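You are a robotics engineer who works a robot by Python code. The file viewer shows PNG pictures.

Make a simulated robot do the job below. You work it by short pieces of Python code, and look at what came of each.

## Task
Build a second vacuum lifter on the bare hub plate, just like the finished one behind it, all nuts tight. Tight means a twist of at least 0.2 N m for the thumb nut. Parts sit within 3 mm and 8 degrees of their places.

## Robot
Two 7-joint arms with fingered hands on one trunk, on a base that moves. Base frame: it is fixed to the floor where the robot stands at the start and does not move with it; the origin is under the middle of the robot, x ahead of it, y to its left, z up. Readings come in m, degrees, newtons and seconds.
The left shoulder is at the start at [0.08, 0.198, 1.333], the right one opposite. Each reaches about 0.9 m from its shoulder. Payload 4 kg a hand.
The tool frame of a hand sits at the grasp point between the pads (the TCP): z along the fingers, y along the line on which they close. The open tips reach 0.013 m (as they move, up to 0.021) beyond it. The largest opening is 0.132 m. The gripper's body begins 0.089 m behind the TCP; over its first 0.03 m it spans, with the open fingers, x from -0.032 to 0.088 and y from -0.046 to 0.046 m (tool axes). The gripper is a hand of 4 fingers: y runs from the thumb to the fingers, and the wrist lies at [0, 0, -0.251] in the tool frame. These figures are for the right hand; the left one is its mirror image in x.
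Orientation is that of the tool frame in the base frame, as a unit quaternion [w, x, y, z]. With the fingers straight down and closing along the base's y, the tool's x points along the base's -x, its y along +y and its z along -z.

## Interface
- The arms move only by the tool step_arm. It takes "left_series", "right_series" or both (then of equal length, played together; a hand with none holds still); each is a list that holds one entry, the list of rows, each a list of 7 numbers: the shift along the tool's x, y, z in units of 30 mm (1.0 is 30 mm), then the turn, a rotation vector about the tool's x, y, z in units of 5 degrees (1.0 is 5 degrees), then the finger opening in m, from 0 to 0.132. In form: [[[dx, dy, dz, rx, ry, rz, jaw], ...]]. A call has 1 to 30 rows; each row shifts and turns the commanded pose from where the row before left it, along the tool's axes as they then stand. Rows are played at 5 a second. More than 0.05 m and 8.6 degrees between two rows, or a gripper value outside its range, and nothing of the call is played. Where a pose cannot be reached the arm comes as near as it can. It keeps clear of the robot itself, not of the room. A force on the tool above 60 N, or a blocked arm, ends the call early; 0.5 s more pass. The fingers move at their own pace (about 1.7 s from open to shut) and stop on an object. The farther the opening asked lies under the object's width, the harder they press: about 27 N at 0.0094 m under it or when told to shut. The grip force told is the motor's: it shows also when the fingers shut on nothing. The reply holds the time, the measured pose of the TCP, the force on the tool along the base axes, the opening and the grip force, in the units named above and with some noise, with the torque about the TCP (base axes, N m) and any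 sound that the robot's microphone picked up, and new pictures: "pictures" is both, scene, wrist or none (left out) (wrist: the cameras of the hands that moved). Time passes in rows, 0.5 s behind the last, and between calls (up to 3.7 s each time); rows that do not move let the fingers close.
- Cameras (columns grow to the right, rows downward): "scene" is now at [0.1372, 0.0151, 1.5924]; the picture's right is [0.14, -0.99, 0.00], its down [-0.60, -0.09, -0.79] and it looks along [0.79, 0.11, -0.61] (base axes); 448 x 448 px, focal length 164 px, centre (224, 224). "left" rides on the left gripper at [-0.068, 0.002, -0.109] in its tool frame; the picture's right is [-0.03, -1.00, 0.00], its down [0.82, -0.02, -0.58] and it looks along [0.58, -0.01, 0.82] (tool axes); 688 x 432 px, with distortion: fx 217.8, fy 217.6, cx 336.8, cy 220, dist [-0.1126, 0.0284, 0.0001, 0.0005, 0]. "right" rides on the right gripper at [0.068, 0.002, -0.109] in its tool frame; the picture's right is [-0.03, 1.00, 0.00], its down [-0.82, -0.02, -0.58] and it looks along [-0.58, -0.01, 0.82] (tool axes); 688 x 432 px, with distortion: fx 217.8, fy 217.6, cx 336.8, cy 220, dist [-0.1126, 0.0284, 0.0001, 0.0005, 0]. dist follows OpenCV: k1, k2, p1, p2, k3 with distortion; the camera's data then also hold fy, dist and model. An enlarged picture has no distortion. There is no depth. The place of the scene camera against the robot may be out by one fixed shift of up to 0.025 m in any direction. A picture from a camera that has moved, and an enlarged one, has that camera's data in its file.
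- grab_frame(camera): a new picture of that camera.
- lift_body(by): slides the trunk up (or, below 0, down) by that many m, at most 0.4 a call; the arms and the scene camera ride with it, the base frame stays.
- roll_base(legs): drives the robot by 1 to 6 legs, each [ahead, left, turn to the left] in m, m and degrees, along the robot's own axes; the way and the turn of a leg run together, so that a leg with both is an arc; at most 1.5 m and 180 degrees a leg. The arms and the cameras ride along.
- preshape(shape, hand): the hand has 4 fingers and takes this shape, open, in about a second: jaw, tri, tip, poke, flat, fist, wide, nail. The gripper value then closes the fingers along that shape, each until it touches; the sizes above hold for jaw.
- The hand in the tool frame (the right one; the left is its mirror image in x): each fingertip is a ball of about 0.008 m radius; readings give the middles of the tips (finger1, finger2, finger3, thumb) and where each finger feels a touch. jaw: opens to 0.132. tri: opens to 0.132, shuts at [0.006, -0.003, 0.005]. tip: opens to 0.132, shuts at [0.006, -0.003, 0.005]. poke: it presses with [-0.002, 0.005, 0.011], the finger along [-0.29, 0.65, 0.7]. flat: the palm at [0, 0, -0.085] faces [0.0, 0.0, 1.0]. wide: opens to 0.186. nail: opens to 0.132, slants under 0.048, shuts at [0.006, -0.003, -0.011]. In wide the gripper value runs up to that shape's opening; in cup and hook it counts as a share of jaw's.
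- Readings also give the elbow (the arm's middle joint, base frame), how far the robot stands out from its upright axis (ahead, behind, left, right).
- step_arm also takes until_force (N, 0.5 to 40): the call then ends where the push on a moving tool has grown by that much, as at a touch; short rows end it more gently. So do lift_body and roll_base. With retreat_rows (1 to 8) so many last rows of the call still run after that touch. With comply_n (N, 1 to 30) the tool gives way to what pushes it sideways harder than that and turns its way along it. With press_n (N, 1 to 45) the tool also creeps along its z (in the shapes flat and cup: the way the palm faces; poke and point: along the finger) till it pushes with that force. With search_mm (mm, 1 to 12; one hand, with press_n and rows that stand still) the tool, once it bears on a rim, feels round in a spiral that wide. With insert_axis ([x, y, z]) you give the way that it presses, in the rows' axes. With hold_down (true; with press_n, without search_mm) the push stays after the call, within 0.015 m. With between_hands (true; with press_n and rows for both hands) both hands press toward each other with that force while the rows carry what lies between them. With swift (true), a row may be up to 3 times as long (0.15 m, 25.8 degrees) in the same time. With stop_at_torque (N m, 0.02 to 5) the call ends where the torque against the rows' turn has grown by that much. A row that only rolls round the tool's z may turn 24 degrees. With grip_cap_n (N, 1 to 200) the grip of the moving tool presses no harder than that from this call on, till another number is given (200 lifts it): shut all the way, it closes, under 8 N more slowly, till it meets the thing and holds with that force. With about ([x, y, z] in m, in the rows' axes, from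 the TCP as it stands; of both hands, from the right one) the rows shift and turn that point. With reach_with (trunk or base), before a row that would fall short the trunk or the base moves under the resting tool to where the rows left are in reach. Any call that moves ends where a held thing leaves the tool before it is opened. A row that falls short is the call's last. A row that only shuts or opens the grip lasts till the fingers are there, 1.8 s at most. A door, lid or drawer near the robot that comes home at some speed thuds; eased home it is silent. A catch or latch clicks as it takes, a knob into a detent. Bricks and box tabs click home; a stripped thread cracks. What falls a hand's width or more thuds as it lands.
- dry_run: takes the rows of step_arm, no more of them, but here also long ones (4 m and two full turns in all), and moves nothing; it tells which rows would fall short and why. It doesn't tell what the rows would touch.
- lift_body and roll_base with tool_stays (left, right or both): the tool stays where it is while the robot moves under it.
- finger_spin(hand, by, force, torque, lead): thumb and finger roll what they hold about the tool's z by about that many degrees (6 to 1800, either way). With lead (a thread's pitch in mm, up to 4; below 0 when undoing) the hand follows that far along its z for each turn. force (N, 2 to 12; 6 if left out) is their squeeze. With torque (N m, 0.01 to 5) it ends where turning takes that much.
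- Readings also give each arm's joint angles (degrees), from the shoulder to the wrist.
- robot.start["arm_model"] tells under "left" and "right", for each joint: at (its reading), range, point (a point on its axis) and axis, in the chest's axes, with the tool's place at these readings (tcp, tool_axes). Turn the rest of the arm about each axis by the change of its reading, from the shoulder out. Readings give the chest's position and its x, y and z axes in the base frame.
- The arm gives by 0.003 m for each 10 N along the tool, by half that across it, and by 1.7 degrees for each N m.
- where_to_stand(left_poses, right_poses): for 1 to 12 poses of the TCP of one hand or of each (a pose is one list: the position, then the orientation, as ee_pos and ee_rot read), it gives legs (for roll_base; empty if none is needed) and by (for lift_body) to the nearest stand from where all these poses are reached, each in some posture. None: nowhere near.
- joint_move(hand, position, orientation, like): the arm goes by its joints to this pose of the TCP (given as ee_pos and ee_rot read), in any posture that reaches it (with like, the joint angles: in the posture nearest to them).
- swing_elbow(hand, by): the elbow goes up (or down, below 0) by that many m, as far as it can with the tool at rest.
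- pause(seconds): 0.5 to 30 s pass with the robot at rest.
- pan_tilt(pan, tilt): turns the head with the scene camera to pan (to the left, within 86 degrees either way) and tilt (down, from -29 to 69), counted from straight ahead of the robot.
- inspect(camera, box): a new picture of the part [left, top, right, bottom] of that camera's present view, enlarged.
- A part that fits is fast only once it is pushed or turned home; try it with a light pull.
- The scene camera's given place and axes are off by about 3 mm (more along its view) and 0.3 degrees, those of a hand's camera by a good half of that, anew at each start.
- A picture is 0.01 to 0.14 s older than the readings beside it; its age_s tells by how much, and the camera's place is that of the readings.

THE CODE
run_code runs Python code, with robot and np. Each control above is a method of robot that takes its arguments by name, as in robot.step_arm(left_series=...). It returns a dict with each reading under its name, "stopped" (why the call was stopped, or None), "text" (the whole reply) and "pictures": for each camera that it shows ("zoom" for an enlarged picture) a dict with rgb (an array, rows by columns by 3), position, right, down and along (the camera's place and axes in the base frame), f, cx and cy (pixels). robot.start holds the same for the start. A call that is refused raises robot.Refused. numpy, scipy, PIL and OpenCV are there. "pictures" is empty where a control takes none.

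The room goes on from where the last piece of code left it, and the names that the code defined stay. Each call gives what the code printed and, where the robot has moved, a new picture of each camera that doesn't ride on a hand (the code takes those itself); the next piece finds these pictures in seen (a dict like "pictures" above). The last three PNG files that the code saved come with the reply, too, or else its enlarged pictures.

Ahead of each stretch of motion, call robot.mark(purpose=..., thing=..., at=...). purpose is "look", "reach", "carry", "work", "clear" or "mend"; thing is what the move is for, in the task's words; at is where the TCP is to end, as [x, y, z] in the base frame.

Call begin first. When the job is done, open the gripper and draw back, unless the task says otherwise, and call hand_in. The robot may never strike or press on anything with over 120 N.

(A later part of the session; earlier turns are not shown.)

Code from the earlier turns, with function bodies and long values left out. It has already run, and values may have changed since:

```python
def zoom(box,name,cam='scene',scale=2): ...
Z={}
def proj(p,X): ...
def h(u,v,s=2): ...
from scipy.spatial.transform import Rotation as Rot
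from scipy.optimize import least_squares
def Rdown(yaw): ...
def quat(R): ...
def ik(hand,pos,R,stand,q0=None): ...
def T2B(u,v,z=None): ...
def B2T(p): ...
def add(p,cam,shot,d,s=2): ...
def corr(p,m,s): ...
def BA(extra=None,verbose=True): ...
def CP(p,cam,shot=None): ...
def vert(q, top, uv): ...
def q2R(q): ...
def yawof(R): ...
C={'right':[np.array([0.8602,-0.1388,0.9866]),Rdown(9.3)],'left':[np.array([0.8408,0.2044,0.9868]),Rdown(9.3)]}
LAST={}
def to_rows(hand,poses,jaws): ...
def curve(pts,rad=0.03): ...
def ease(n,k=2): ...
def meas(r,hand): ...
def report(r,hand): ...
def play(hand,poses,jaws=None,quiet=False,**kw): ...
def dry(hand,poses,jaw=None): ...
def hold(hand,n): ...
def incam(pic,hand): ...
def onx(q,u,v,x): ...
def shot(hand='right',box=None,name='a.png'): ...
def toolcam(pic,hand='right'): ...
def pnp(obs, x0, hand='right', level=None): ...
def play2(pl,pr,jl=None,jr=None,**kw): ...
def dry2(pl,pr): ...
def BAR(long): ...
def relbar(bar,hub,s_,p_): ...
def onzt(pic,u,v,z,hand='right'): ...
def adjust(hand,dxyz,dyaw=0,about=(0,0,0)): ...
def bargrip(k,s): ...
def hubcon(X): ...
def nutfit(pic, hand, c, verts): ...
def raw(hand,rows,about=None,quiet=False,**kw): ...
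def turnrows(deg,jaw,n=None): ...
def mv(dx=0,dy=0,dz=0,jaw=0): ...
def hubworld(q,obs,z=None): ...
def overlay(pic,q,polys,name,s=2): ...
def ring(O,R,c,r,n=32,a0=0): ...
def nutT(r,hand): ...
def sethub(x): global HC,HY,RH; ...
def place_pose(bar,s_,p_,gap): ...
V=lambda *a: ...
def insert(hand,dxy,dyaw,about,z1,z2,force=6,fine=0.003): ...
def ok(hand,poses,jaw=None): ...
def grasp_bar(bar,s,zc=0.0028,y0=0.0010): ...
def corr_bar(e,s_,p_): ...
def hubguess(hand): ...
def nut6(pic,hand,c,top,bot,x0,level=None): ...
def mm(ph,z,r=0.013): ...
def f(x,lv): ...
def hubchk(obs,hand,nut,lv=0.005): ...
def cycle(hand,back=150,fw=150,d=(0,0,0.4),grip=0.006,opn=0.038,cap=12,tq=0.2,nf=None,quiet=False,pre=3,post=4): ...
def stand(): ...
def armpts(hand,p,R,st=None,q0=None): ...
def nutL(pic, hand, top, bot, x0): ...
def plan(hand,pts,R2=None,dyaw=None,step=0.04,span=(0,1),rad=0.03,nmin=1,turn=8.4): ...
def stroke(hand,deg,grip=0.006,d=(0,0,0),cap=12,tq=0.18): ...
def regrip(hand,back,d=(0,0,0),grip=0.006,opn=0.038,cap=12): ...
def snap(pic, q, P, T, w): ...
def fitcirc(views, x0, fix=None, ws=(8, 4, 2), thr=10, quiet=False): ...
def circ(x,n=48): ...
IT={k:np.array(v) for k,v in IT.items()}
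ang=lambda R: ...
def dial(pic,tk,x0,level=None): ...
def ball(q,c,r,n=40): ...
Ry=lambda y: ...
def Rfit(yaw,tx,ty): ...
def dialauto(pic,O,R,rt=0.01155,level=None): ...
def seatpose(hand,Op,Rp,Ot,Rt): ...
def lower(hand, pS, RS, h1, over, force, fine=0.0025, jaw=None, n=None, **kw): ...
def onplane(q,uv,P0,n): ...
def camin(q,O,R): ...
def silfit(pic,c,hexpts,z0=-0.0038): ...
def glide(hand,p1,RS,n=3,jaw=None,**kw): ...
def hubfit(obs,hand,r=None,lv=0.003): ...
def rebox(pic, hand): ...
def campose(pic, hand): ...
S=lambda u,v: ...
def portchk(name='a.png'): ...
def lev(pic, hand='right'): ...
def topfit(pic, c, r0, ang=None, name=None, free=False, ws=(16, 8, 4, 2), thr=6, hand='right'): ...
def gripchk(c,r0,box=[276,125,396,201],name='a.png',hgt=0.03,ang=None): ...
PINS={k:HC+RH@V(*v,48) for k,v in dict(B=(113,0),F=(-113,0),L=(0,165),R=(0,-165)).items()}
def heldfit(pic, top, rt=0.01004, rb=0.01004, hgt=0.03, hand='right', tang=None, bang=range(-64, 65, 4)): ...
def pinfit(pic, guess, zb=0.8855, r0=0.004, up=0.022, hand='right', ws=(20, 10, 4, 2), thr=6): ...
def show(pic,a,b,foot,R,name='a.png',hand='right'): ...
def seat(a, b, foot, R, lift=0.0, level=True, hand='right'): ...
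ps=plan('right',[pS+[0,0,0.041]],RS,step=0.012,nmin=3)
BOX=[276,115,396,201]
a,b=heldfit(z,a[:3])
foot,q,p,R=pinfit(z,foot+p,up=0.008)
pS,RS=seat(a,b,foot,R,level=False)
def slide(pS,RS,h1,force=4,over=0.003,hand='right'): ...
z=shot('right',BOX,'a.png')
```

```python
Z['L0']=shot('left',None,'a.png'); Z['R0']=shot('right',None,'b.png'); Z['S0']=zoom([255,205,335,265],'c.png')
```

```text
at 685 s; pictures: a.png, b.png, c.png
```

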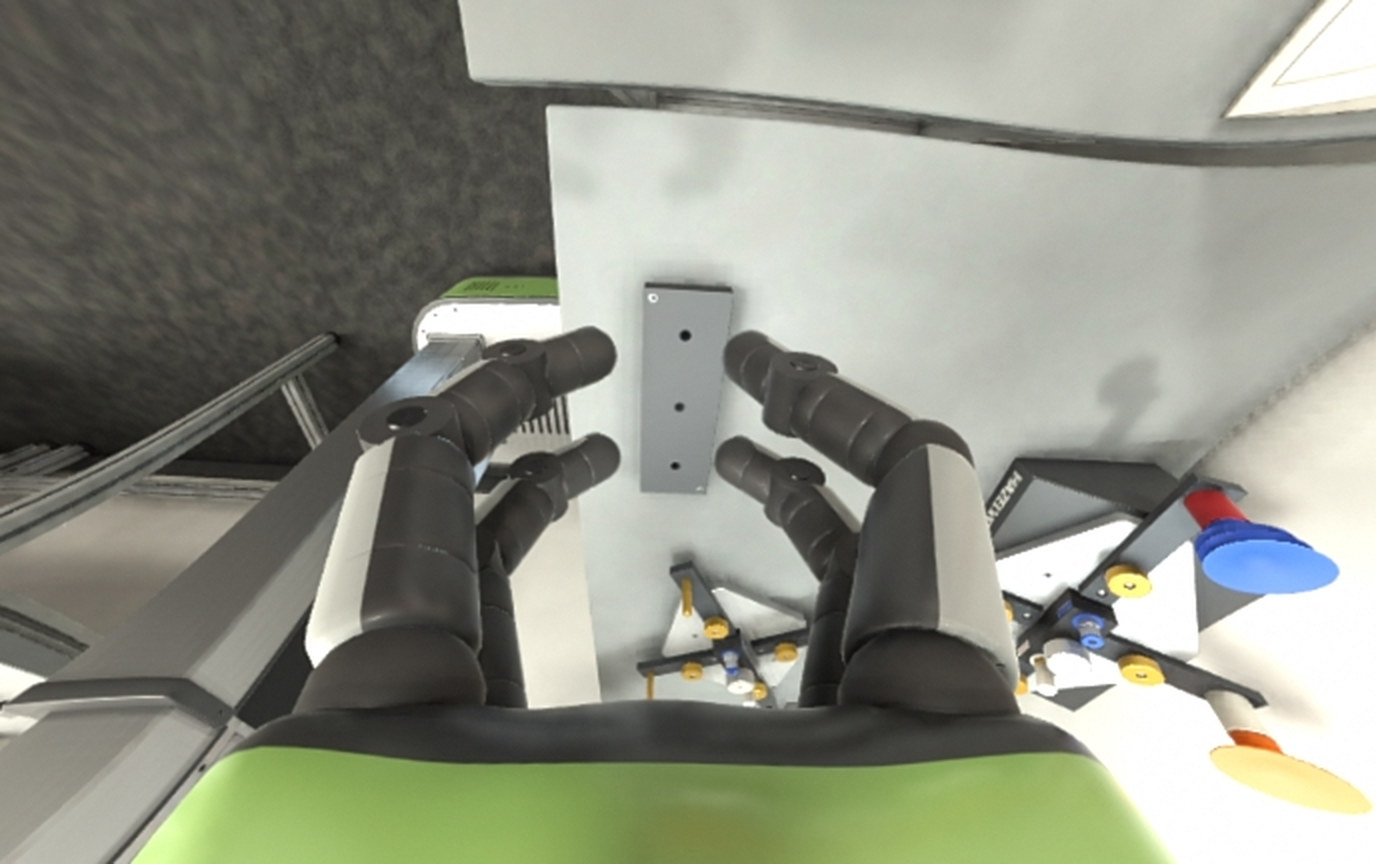

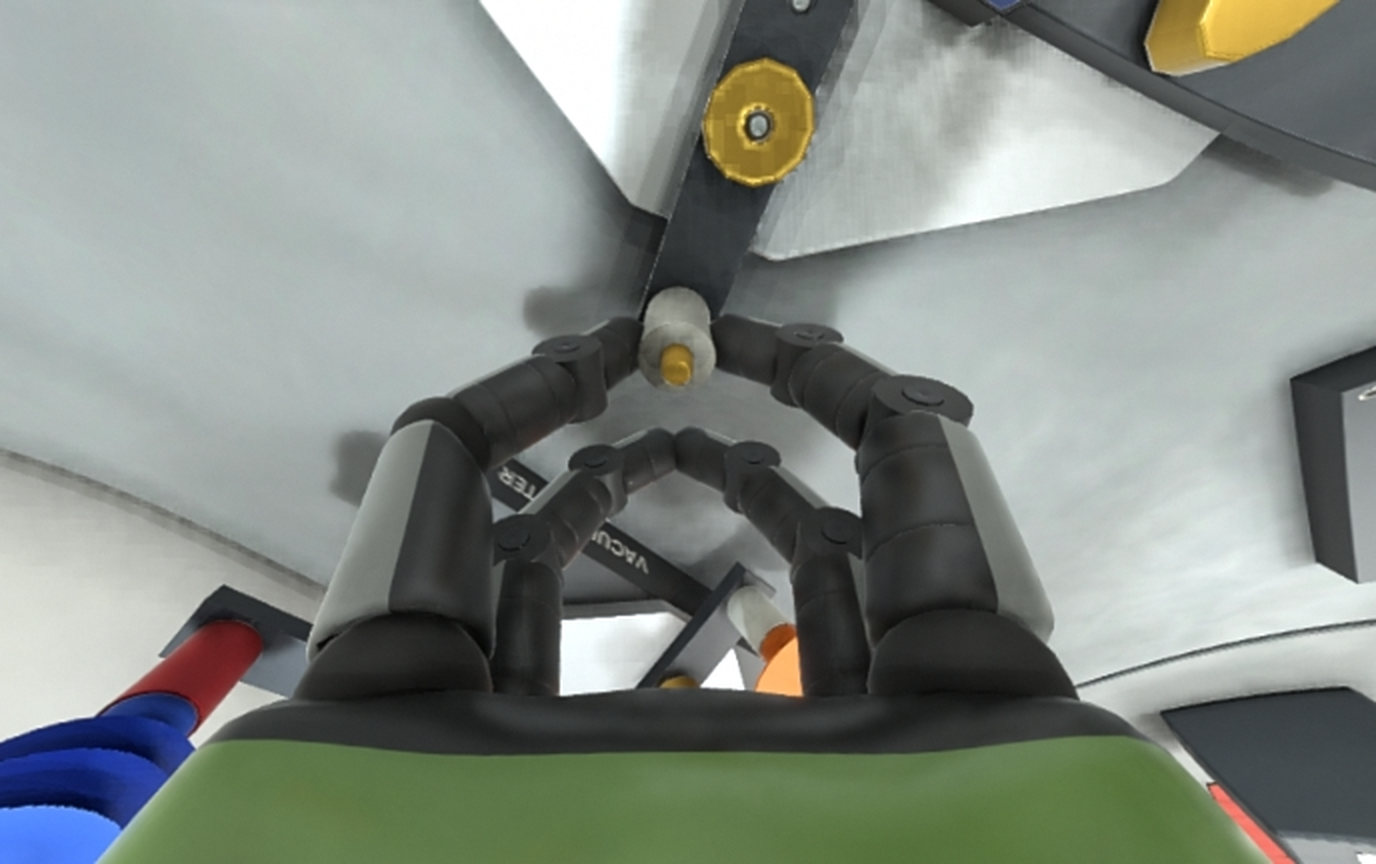

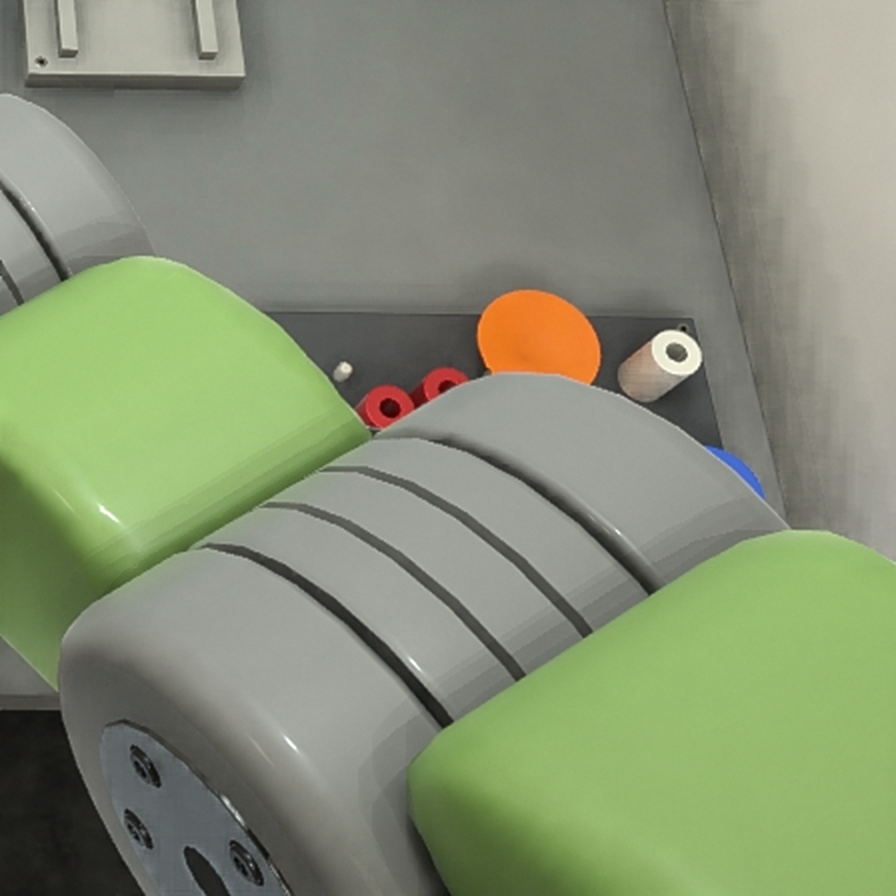

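```python
Z['Mo']=shot('left',[585,335,688,420],'a.png'); Z['Mb']=shot('left',[580,230,688,305],'b.png'); Z['Mb2']=shot('right',[0,285,170,432],'c.png')
```

```text
at 685 s; pictures: a.png, b.png, c.png
```

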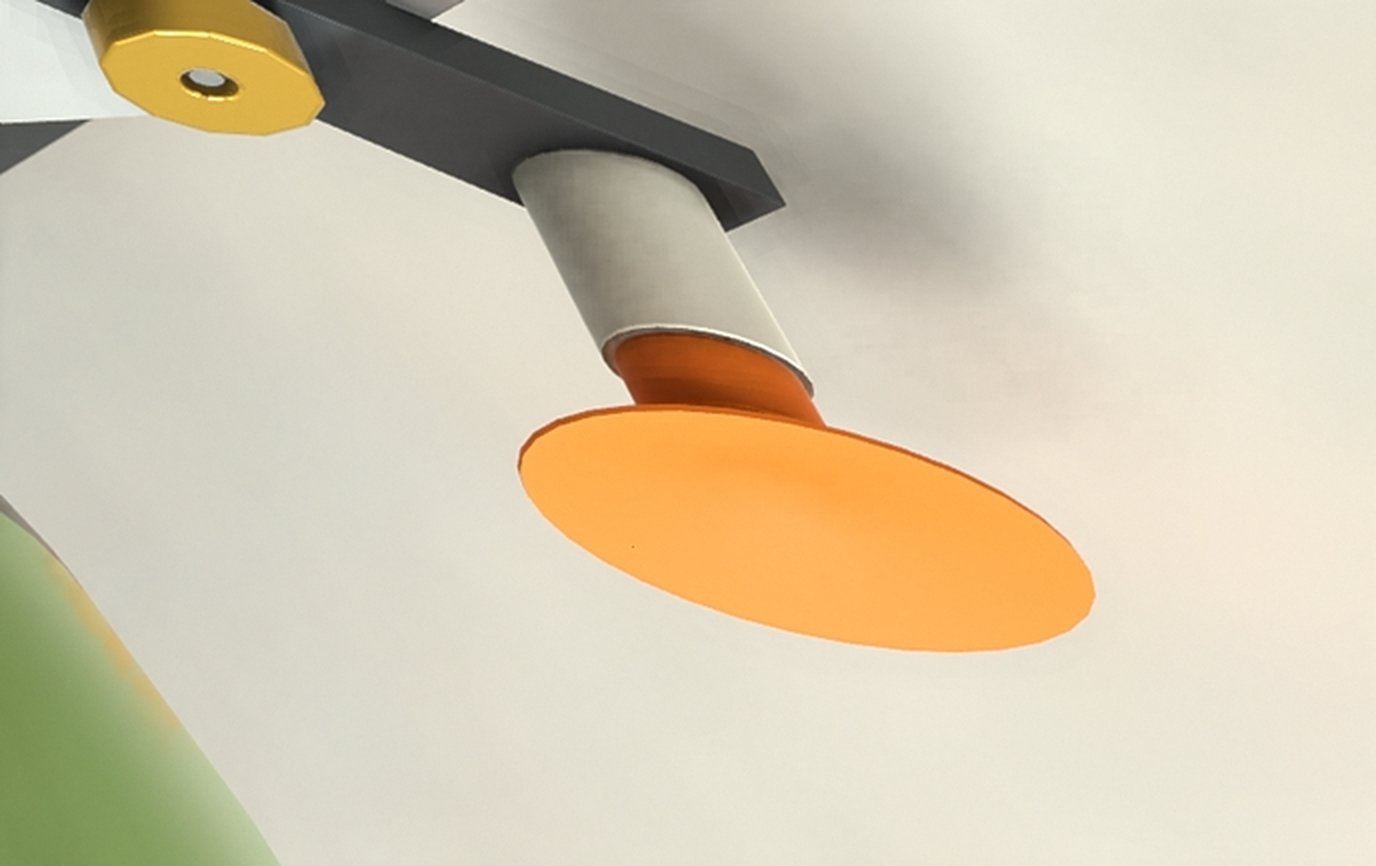

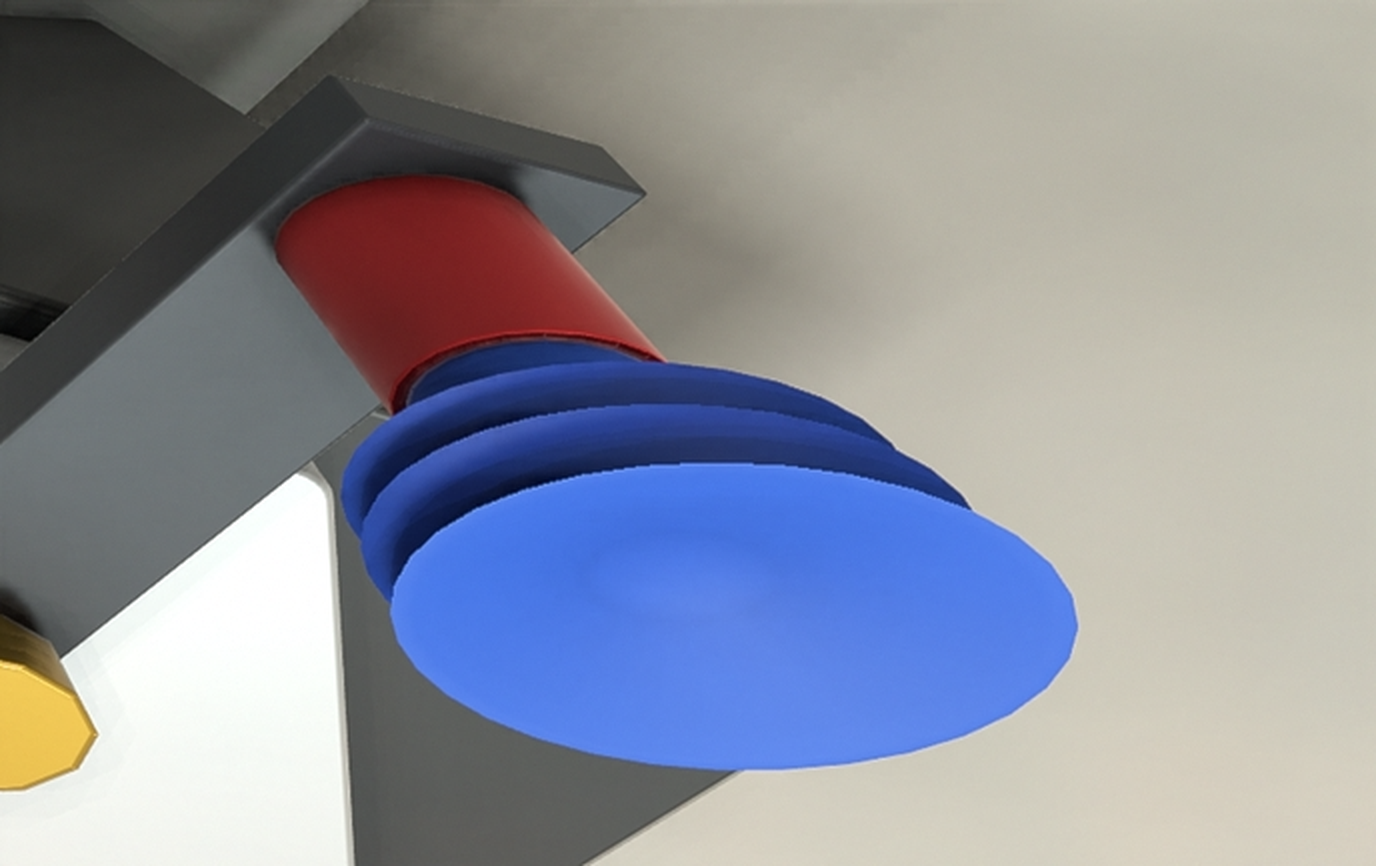

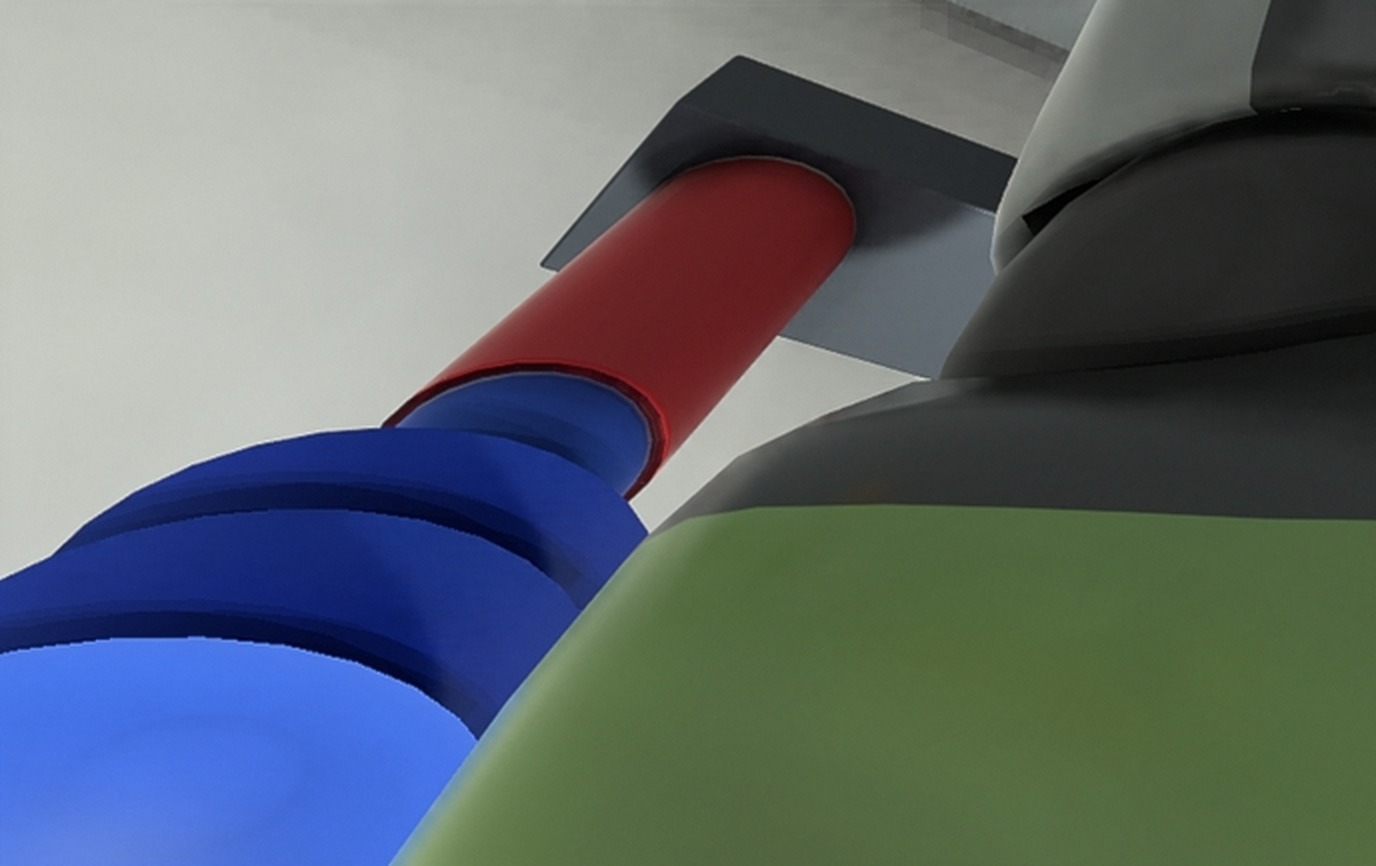

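```python
def wall(poses,every=2):
    q0=LAST['r']['right_joint angles']; out=[]
    for p_,R_ in poses[::every]+[poses[-1]]:
        q0,e,P=armpts('right',p_,R_,q0=q0); out.append(round(min(B2T(x)[1] for x in P)+0.616,3))
    print('joints to wall',out,'last',P.round(3),np.round(q0))
Rg=Rdown(-90); o1=IT['o1'][:3]; ph=o1+[0.001,0,0.033]
p0=C['right'][0].copy()
ps=plan('right',[p0+[0,0,0.055],np.r_[ph[:2],0.965],ph],Rg,dyaw=-90-yawof(C['right'][1]),step=0.045,span=(0.07,0.93),rad=0.025,turn=12)
print(len(ps)); wall(ps)
print(robot.dry_run(right_series=[to_rows('right',ps,[0.048]*len(ps))])['text'])
print([(q_[0]*1000).round() for q_ in ps])
```

```text
17
joints to wall [np.float64(0.276), np.float64(0.276), np.float64(0.276), np.float64(0.276), np.float64(0.275), np.float64(0.252), np.float64(0.182), np.float64(0.112), np.float64(0.102), np.float64(0.102)] last [[ 0.463 -0.276  1.507]
 [ 0.463 -0.276  1.407]
 [ 0.452 -0.272  1.24 ]
 [ 0.533 -0.302  1.091]
 [ 0.63  -0.337  1.097]
 [ 0.809 -0.402  1.181]
 [ 0.809 -0.402  1.111]] [ 29.  -4.  22.  96. 117. 151.  98.]
every row is in reach
right fingertips at the last pose, as now bent (base frame): [[0.824, -0.384, 0.924], [0.813, -0.42, 0.924], [0.802, -0.42, 0.924], [0.795, -0.383, 0.923]]
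[array([889.,  69., 921.]), array([889.,  68., 946.]), array([884.,  42., 964.]), array([878.,   6., 964.]), array([872., -30., 964.]), array([866., -66., 965.]), array([ 860., -102.,  965.]), array([ 854., -139.,  965.]), array([ 847., -175.,  965.]), array([ 841., -211.,  965.]), array([ 835., -247.,  965.]), array([ 829., -283.,  965.]), array([ 823., -319.,  965.]), array([ 817., -355.,  965.]), array([ 810., -391.,  962.]), array([ 809., -402.,  942.]), array([ 808., -402.,  930.])]
at 685 s; pictures: scene
```

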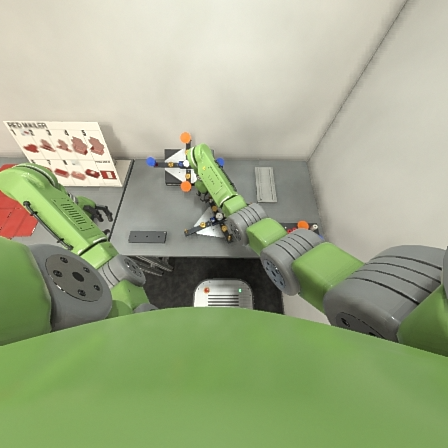

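```python
robot.mark(purpose='clear',thing='white spacer',at=[float(x) for x in p0+[0,0,0.04]])
r=play('right',hold('right',2),0.036,quiet=True)
robot.mark(purpose='reach',thing='orange flat cup',at=[float(x) for x in o1+[0,0,0.003]])
r=play('right',ps+[ps[-1]],[0.036]*3+[0.05]*(len(ps)-2),swift=True)
Z['O1']=shot('right',None,'a.png'); z=Z['O1z']=shot('right',[246,120,426,240],'b.png')
```

```text
t=690.3 right pos [ 0.8087 -0.4021  0.9261] d(mm) [ 0.2 -0.3 -3.9] yaw -90.08 drot [ 0.16 -0.16 -0.08] F [0.7, 0.4, -0.5] T [-0.01, 0.0, 0.01] open 0.0501 grip 0.0 stopped None
    right_fingertips: [[0.0182, 0.0333, 0.0051], [-0.0177, 0.0335, 0.0051], [-0.0182, -0.0338, 0.0045], [0.0191, -0.0327, 0.0039]]
    right_joint angles: [29.3, 0.7, 12.4, 101.5, 116.8, 152.0, 96.6]
    right joints allow a turn about the tool's z of: [70.0, -290.0]
    chest position: [0.3519, -0.0937, 1.4086]
at 690 s; pictures: scene, a.png, b.png
```

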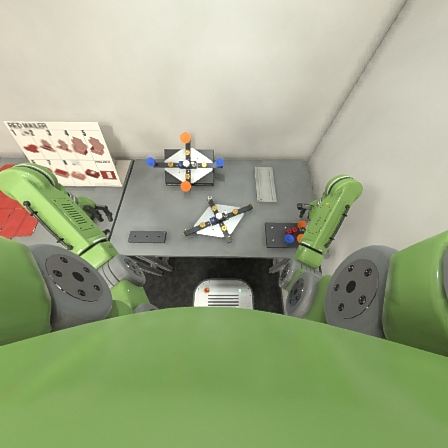

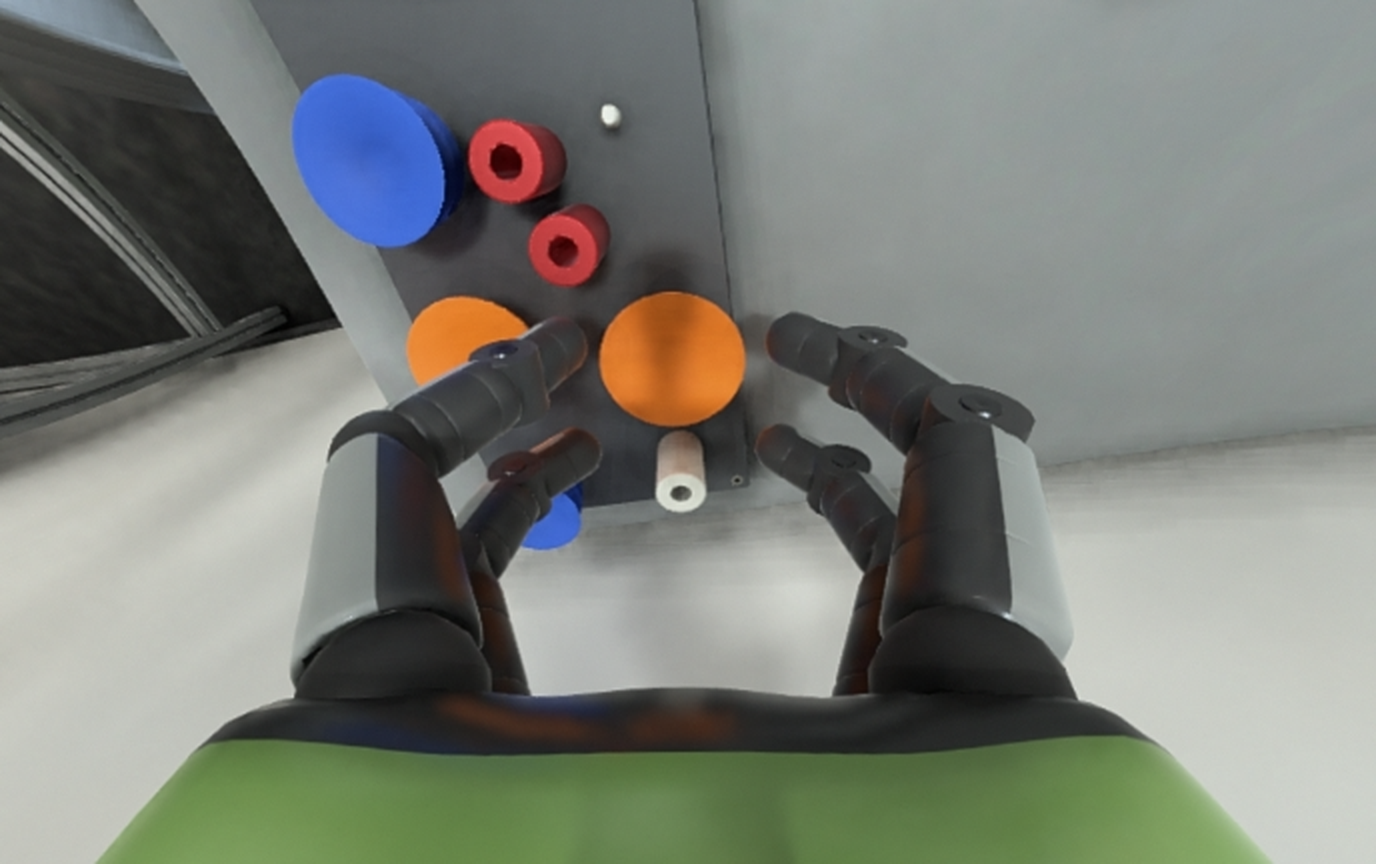

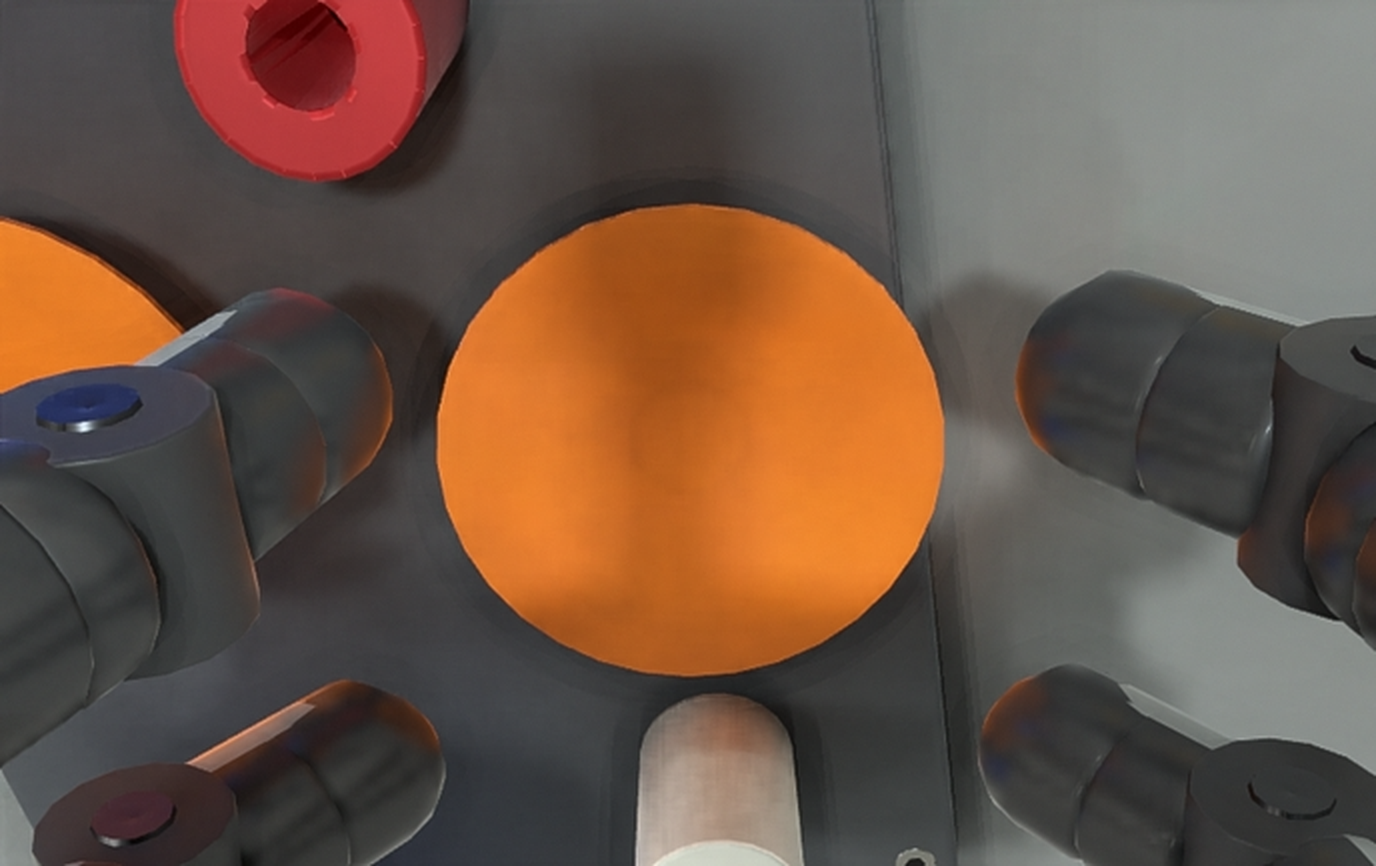

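```python
def rimfit(pic,c,r0,ang=None,hand='right',ws=(16,8,4,2),thr=8,name=None,tilt0=(0,0),sig=None):
    # a circle of known radius in the tool frame: centre and axis (pointing down the part)
    q=toolcam(pic,hand); an=np.radians(np.arange(0,360,2) if ang is None else np.array(ang,float))
    U=np.stack([np.cos(an),np.sin(an),0*an],1); T=np.stack([-np.sin(an),np.cos(an),0*an],1); x=np.r_[c,tilt0]
    Rm=lambda x:Rot.from_rotvec([-x[4],x[3],0]).as_matrix(); P=lambda x:x[:3]+r0*U@Rm(x).T
    for w in ws:
        e=snap(pic,q,P(x),T@Rm(x).T,w)
        s=least_squares(lambda x:np.r_[((proj(q,P(x))-e[0])*e[1]).sum(1)[e[2]>thr],x[3:]/(sig or 0.2)],x,x_scale=[.001]*3+[.01]*2,loss='cauchy',f_scale=max(0.5,w/4)); x=s.x
    ax=Rm(x)[:,2]; print('rim in tool',(x[:3]*1000).round(2),'lean deg',np.degrees(x[3:]).round(2),'median px',np.median(np.abs(s.fun)).round(2),len(s.fun))
    if name: overlay(pic,q,[(P(x),(0,255,0))] if ang is None else [([pt],(0,255,0)) for pt in P(x)[::3]],name)
    return x[:3],ax
z=Z['O1z']; q,p,R=lev(z); print(p)
w,t,r_=topfit(z,o1,0.025)
c,ax=rimfit(z,t,0.025,name='a.png'); print('world',p+R@c,'axis world',R@ax)
x=fitcirc([(z,CP(z,'right'),None),(Z['W3'],CP(Z['W3'],'right'),None)],np.r_[w,0.025],ws=(4,2))
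O1=Z['O1']
for k in('r1','r2','w2','b1','o2'):
    print(k,end=' '); topfit(O1,IT[k][:3],IT[k][3],ws=(3,2),ang=range(90,200,4) if k=='o2' else None)
```

```text
[ 0.8088 -0.4005  0.9267]
world [ 0.8085 -0.3998  0.897 ] tool [ 0.54 -0.45 29.75] r 25.26
rim in tool [ 1.08 -0.44 28.74] lean deg [-1.01 -0.27] median px 0.02 182
world [ 0.8085 -0.3993  0.898 ] axis world [-0.0013 -0.0139 -0.9999]
[ 808.42 -401.2   894.23   25.75] median px 0.31 n 166
r1 world [ 0.7659 -0.3358  0.9044] tool [ 64.55 -43.11  22.44] r 9.82
r2 world [ 0.7778 -0.3594  0.9044] tool [ 40.91 -31.15  22.39] r 9.87
w2 world [ 0.8099 -0.4523  0.9044] tool [-51.87   1.13  22.16] r 10.13
b1 world [ 0.73   -0.3343  0.9075] tool [ 65.96 -79.01  19.22] r 20.0
o2 world [ 0.7395 -0.3983  0.897 ] tool [  1.97 -69.43  29.52] r 25.7
at 690 s; pictures: a.png
```

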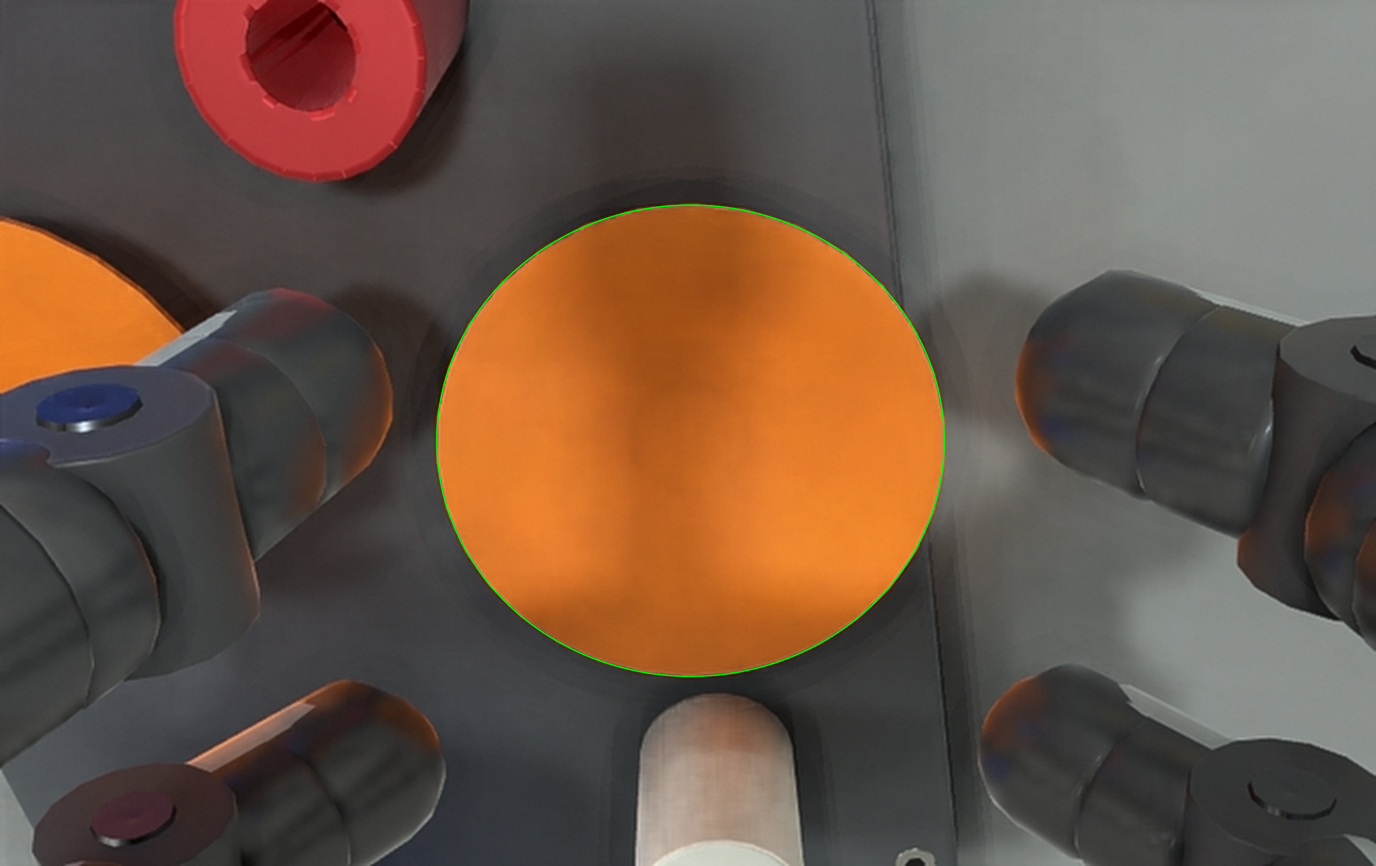

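```python
pc,Rc=C['right']; pg=pc+R@(c-V(0,1.2,2.8)); print(pg-pc)
ps=plan('right',[pg],step=0.008,nmin=4)
r=play('right',ps+[ps[-1]],0.047)
CB=[246,135,426,255]
z=Z['O2z']=shot('right',CB,'a.png'); c,ax=rimfit(z,V(0,1.2,2.8),0.025,name='a.png',ws=(20,10,4,2))
```

```text
[-0.0015  0.0012 -0.0259]
t=691.7 right pos [ 0.807  -0.401   0.9021] d(mm) [ 0.  -0.4 -2. ] yaw -90.08 drot [ 0.16 -0.16 -0.08] F [-0.8, 0.0, 0.1] T [0.0, 0.0, -0.01] open 0.0472 grip 0.0 stopped None
    right_fingertips: [[0.0186, 0.0308, 0.005], [-0.0185, 0.0308, 0.0055], [-0.0181, -0.0311, 0.0043], [0.0195, -0.0316, 0.0049]]
    right_joint angles: [29.3, 1.8, 7.7, 101.1, 124.0, 143.2, 103.8]
    right joints allow a turn about the tool's z of: [70.0, -290.0]
    chest position: [0.352, -0.0938, 1.4086]
rim in tool [1.47 0.78 5.7 ] lean deg [-1.09 -0.23] median px 0.22 182
at 692 s; pictures: scene, a.png
```

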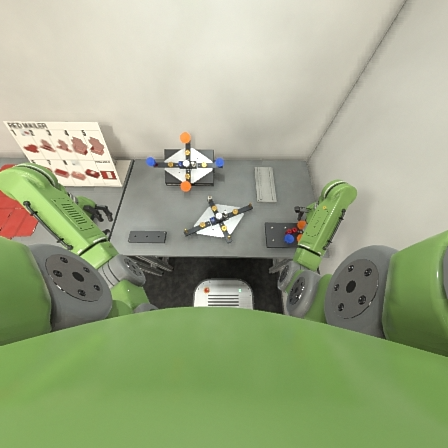

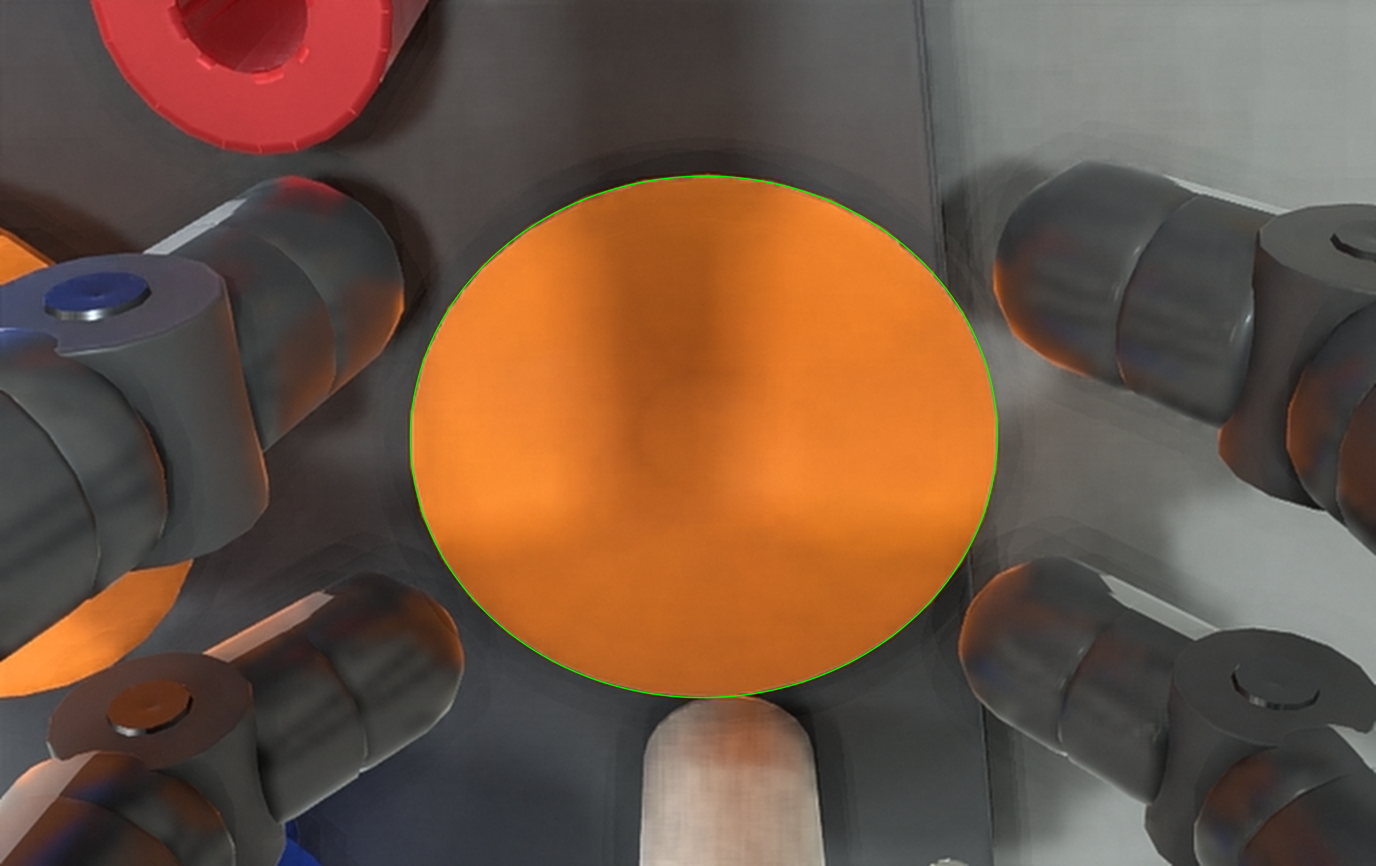

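```python
print(campose(z,'right')[0],campose(Z['O1z'],'right')[0])
y=Z['O2y']=shot('right',[300,215,400,290],'b.png'); q,p,R=lev(y)
topfit(y,[0.8099,-0.4523,0.9044],0.01004,free=True,ws=(20,10,4,2),name='b.png')
y2=shot('right',[215,85,335,165],'c.png'); topfit(y2,[0.7778,-0.3594,0.9044],0.01004,free=True,ws=(20,10,4,2),name='c.png')
print('cup',p+R@c)
```

```text
[ 0.8071 -0.4014  0.9026] [ 0.8088 -0.4005  0.9267]
world [ 0.8097 -0.4511  0.9056] tool [-49.7    2.76  -3.04] r 10.04
world [ 0.7776 -0.3602  0.9032] tool [ 41.18 -29.65  -0.58] r 10.04
cup [ 0.8079 -0.3999  0.8969]
at 692 s; pictures: b.png, c.png
```

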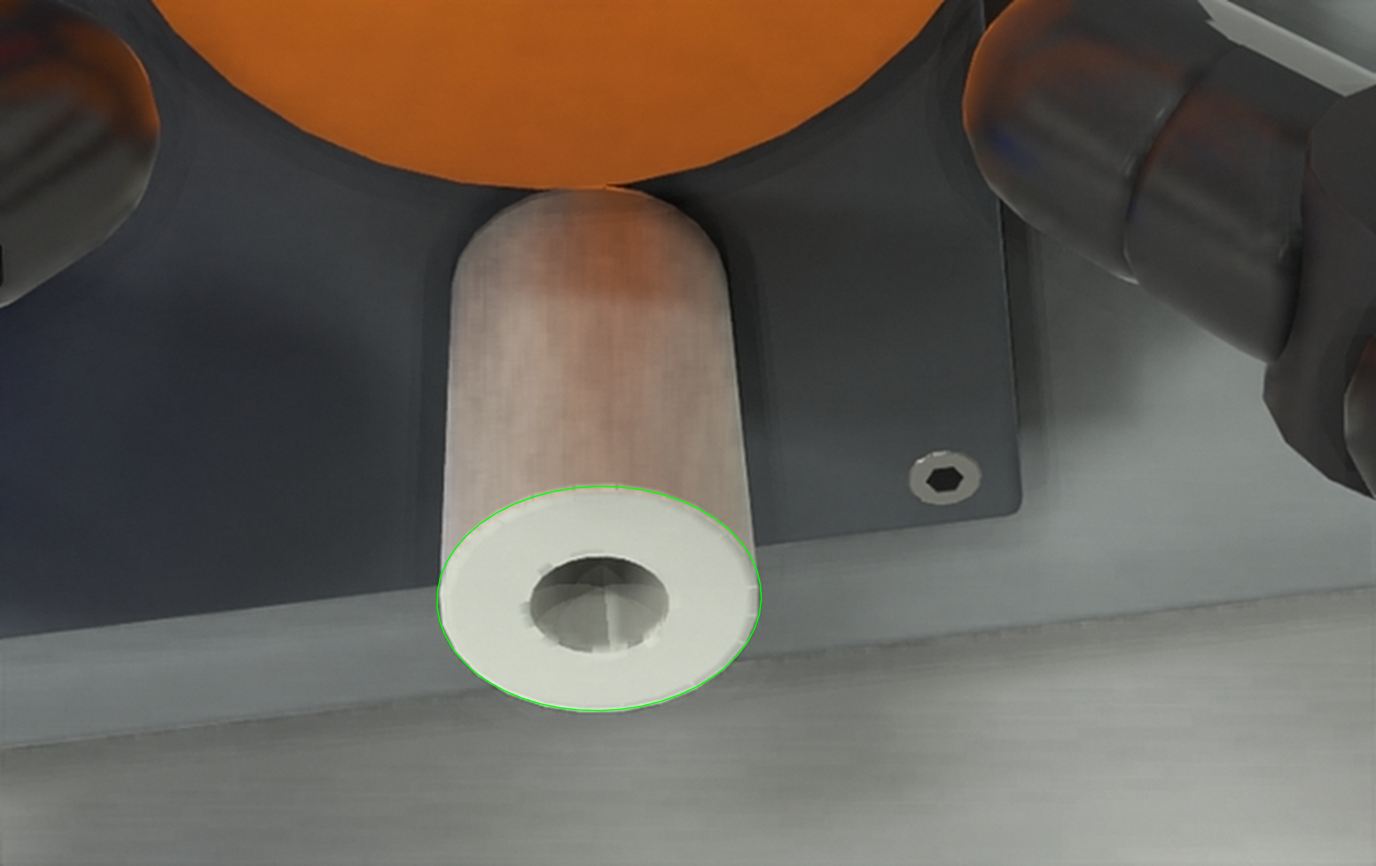

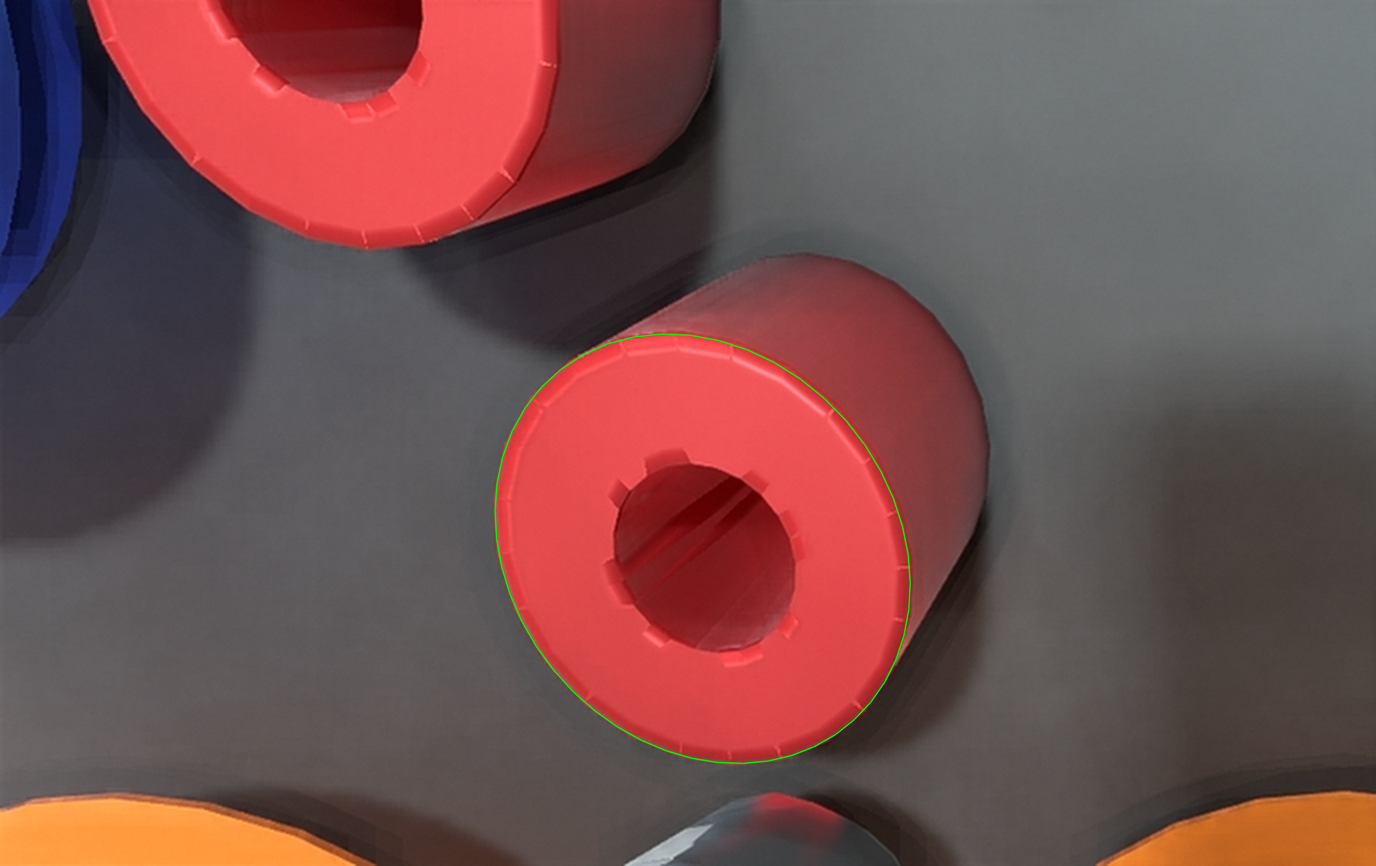

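```python
pc,Rc=C['right']; pg=pc+Rc@V(1.0,-0.3,3.0)
r=play('right',[(pc+(pg-pc)*0.6,Rc),(pg,Rc),(pg,Rc)]+[(pg,Rc)]*4,[0.046,0.045,0.044,0,0,0,0],grip_cap_n=12)
z=Z['O3z']=shot('right',CB,'a.png'); c,ax=rimfit(z,V(0,1.2,2.8),0.025,name='a.png',ws=(20,10,4,2),ang=[a_ for a_ in range(0,360,2) if not 35<abs((a_+90)%180-90)<72])
```

```text
t=694.7 right pos [ 0.8073 -0.4007  0.898 ] d(mm) [ 0.6 -1.1 -3.1] yaw -90.08 drot [ 0.16 -0.16 -0.08] F [0.0, 0.7, 0.3] T [-0.01, -0.01, 0.0] open 0.0001 grip 8.7 stopped None
    right_mean force: [-0.13, -0.04, -0.03]
    right_fingertips: [[0.0174, 0.0074, 0.0057], [-0.0187, 0.0059, 0.0052], [-0.0174, -0.0073, 0.0057], [0.0184, -0.0074, 0.0057]]
    right_touch: [-, [-0.0119, 0.0196, -0.0091], -, -]
    right_joint angles: [29.2, 1.8, 7.3, 101.2, 124.7, 142.2, 104.7]
    right joints allow a turn about the tool's z of: [60.0, -290.0]
    chest position: [0.3521, -0.0938, 1.4086]
rim in tool [  8.7    0.52 -16.36] lean deg [ 6.95 20.98] median px 0.55 37
at 695 s; pictures: scene, a.png
```

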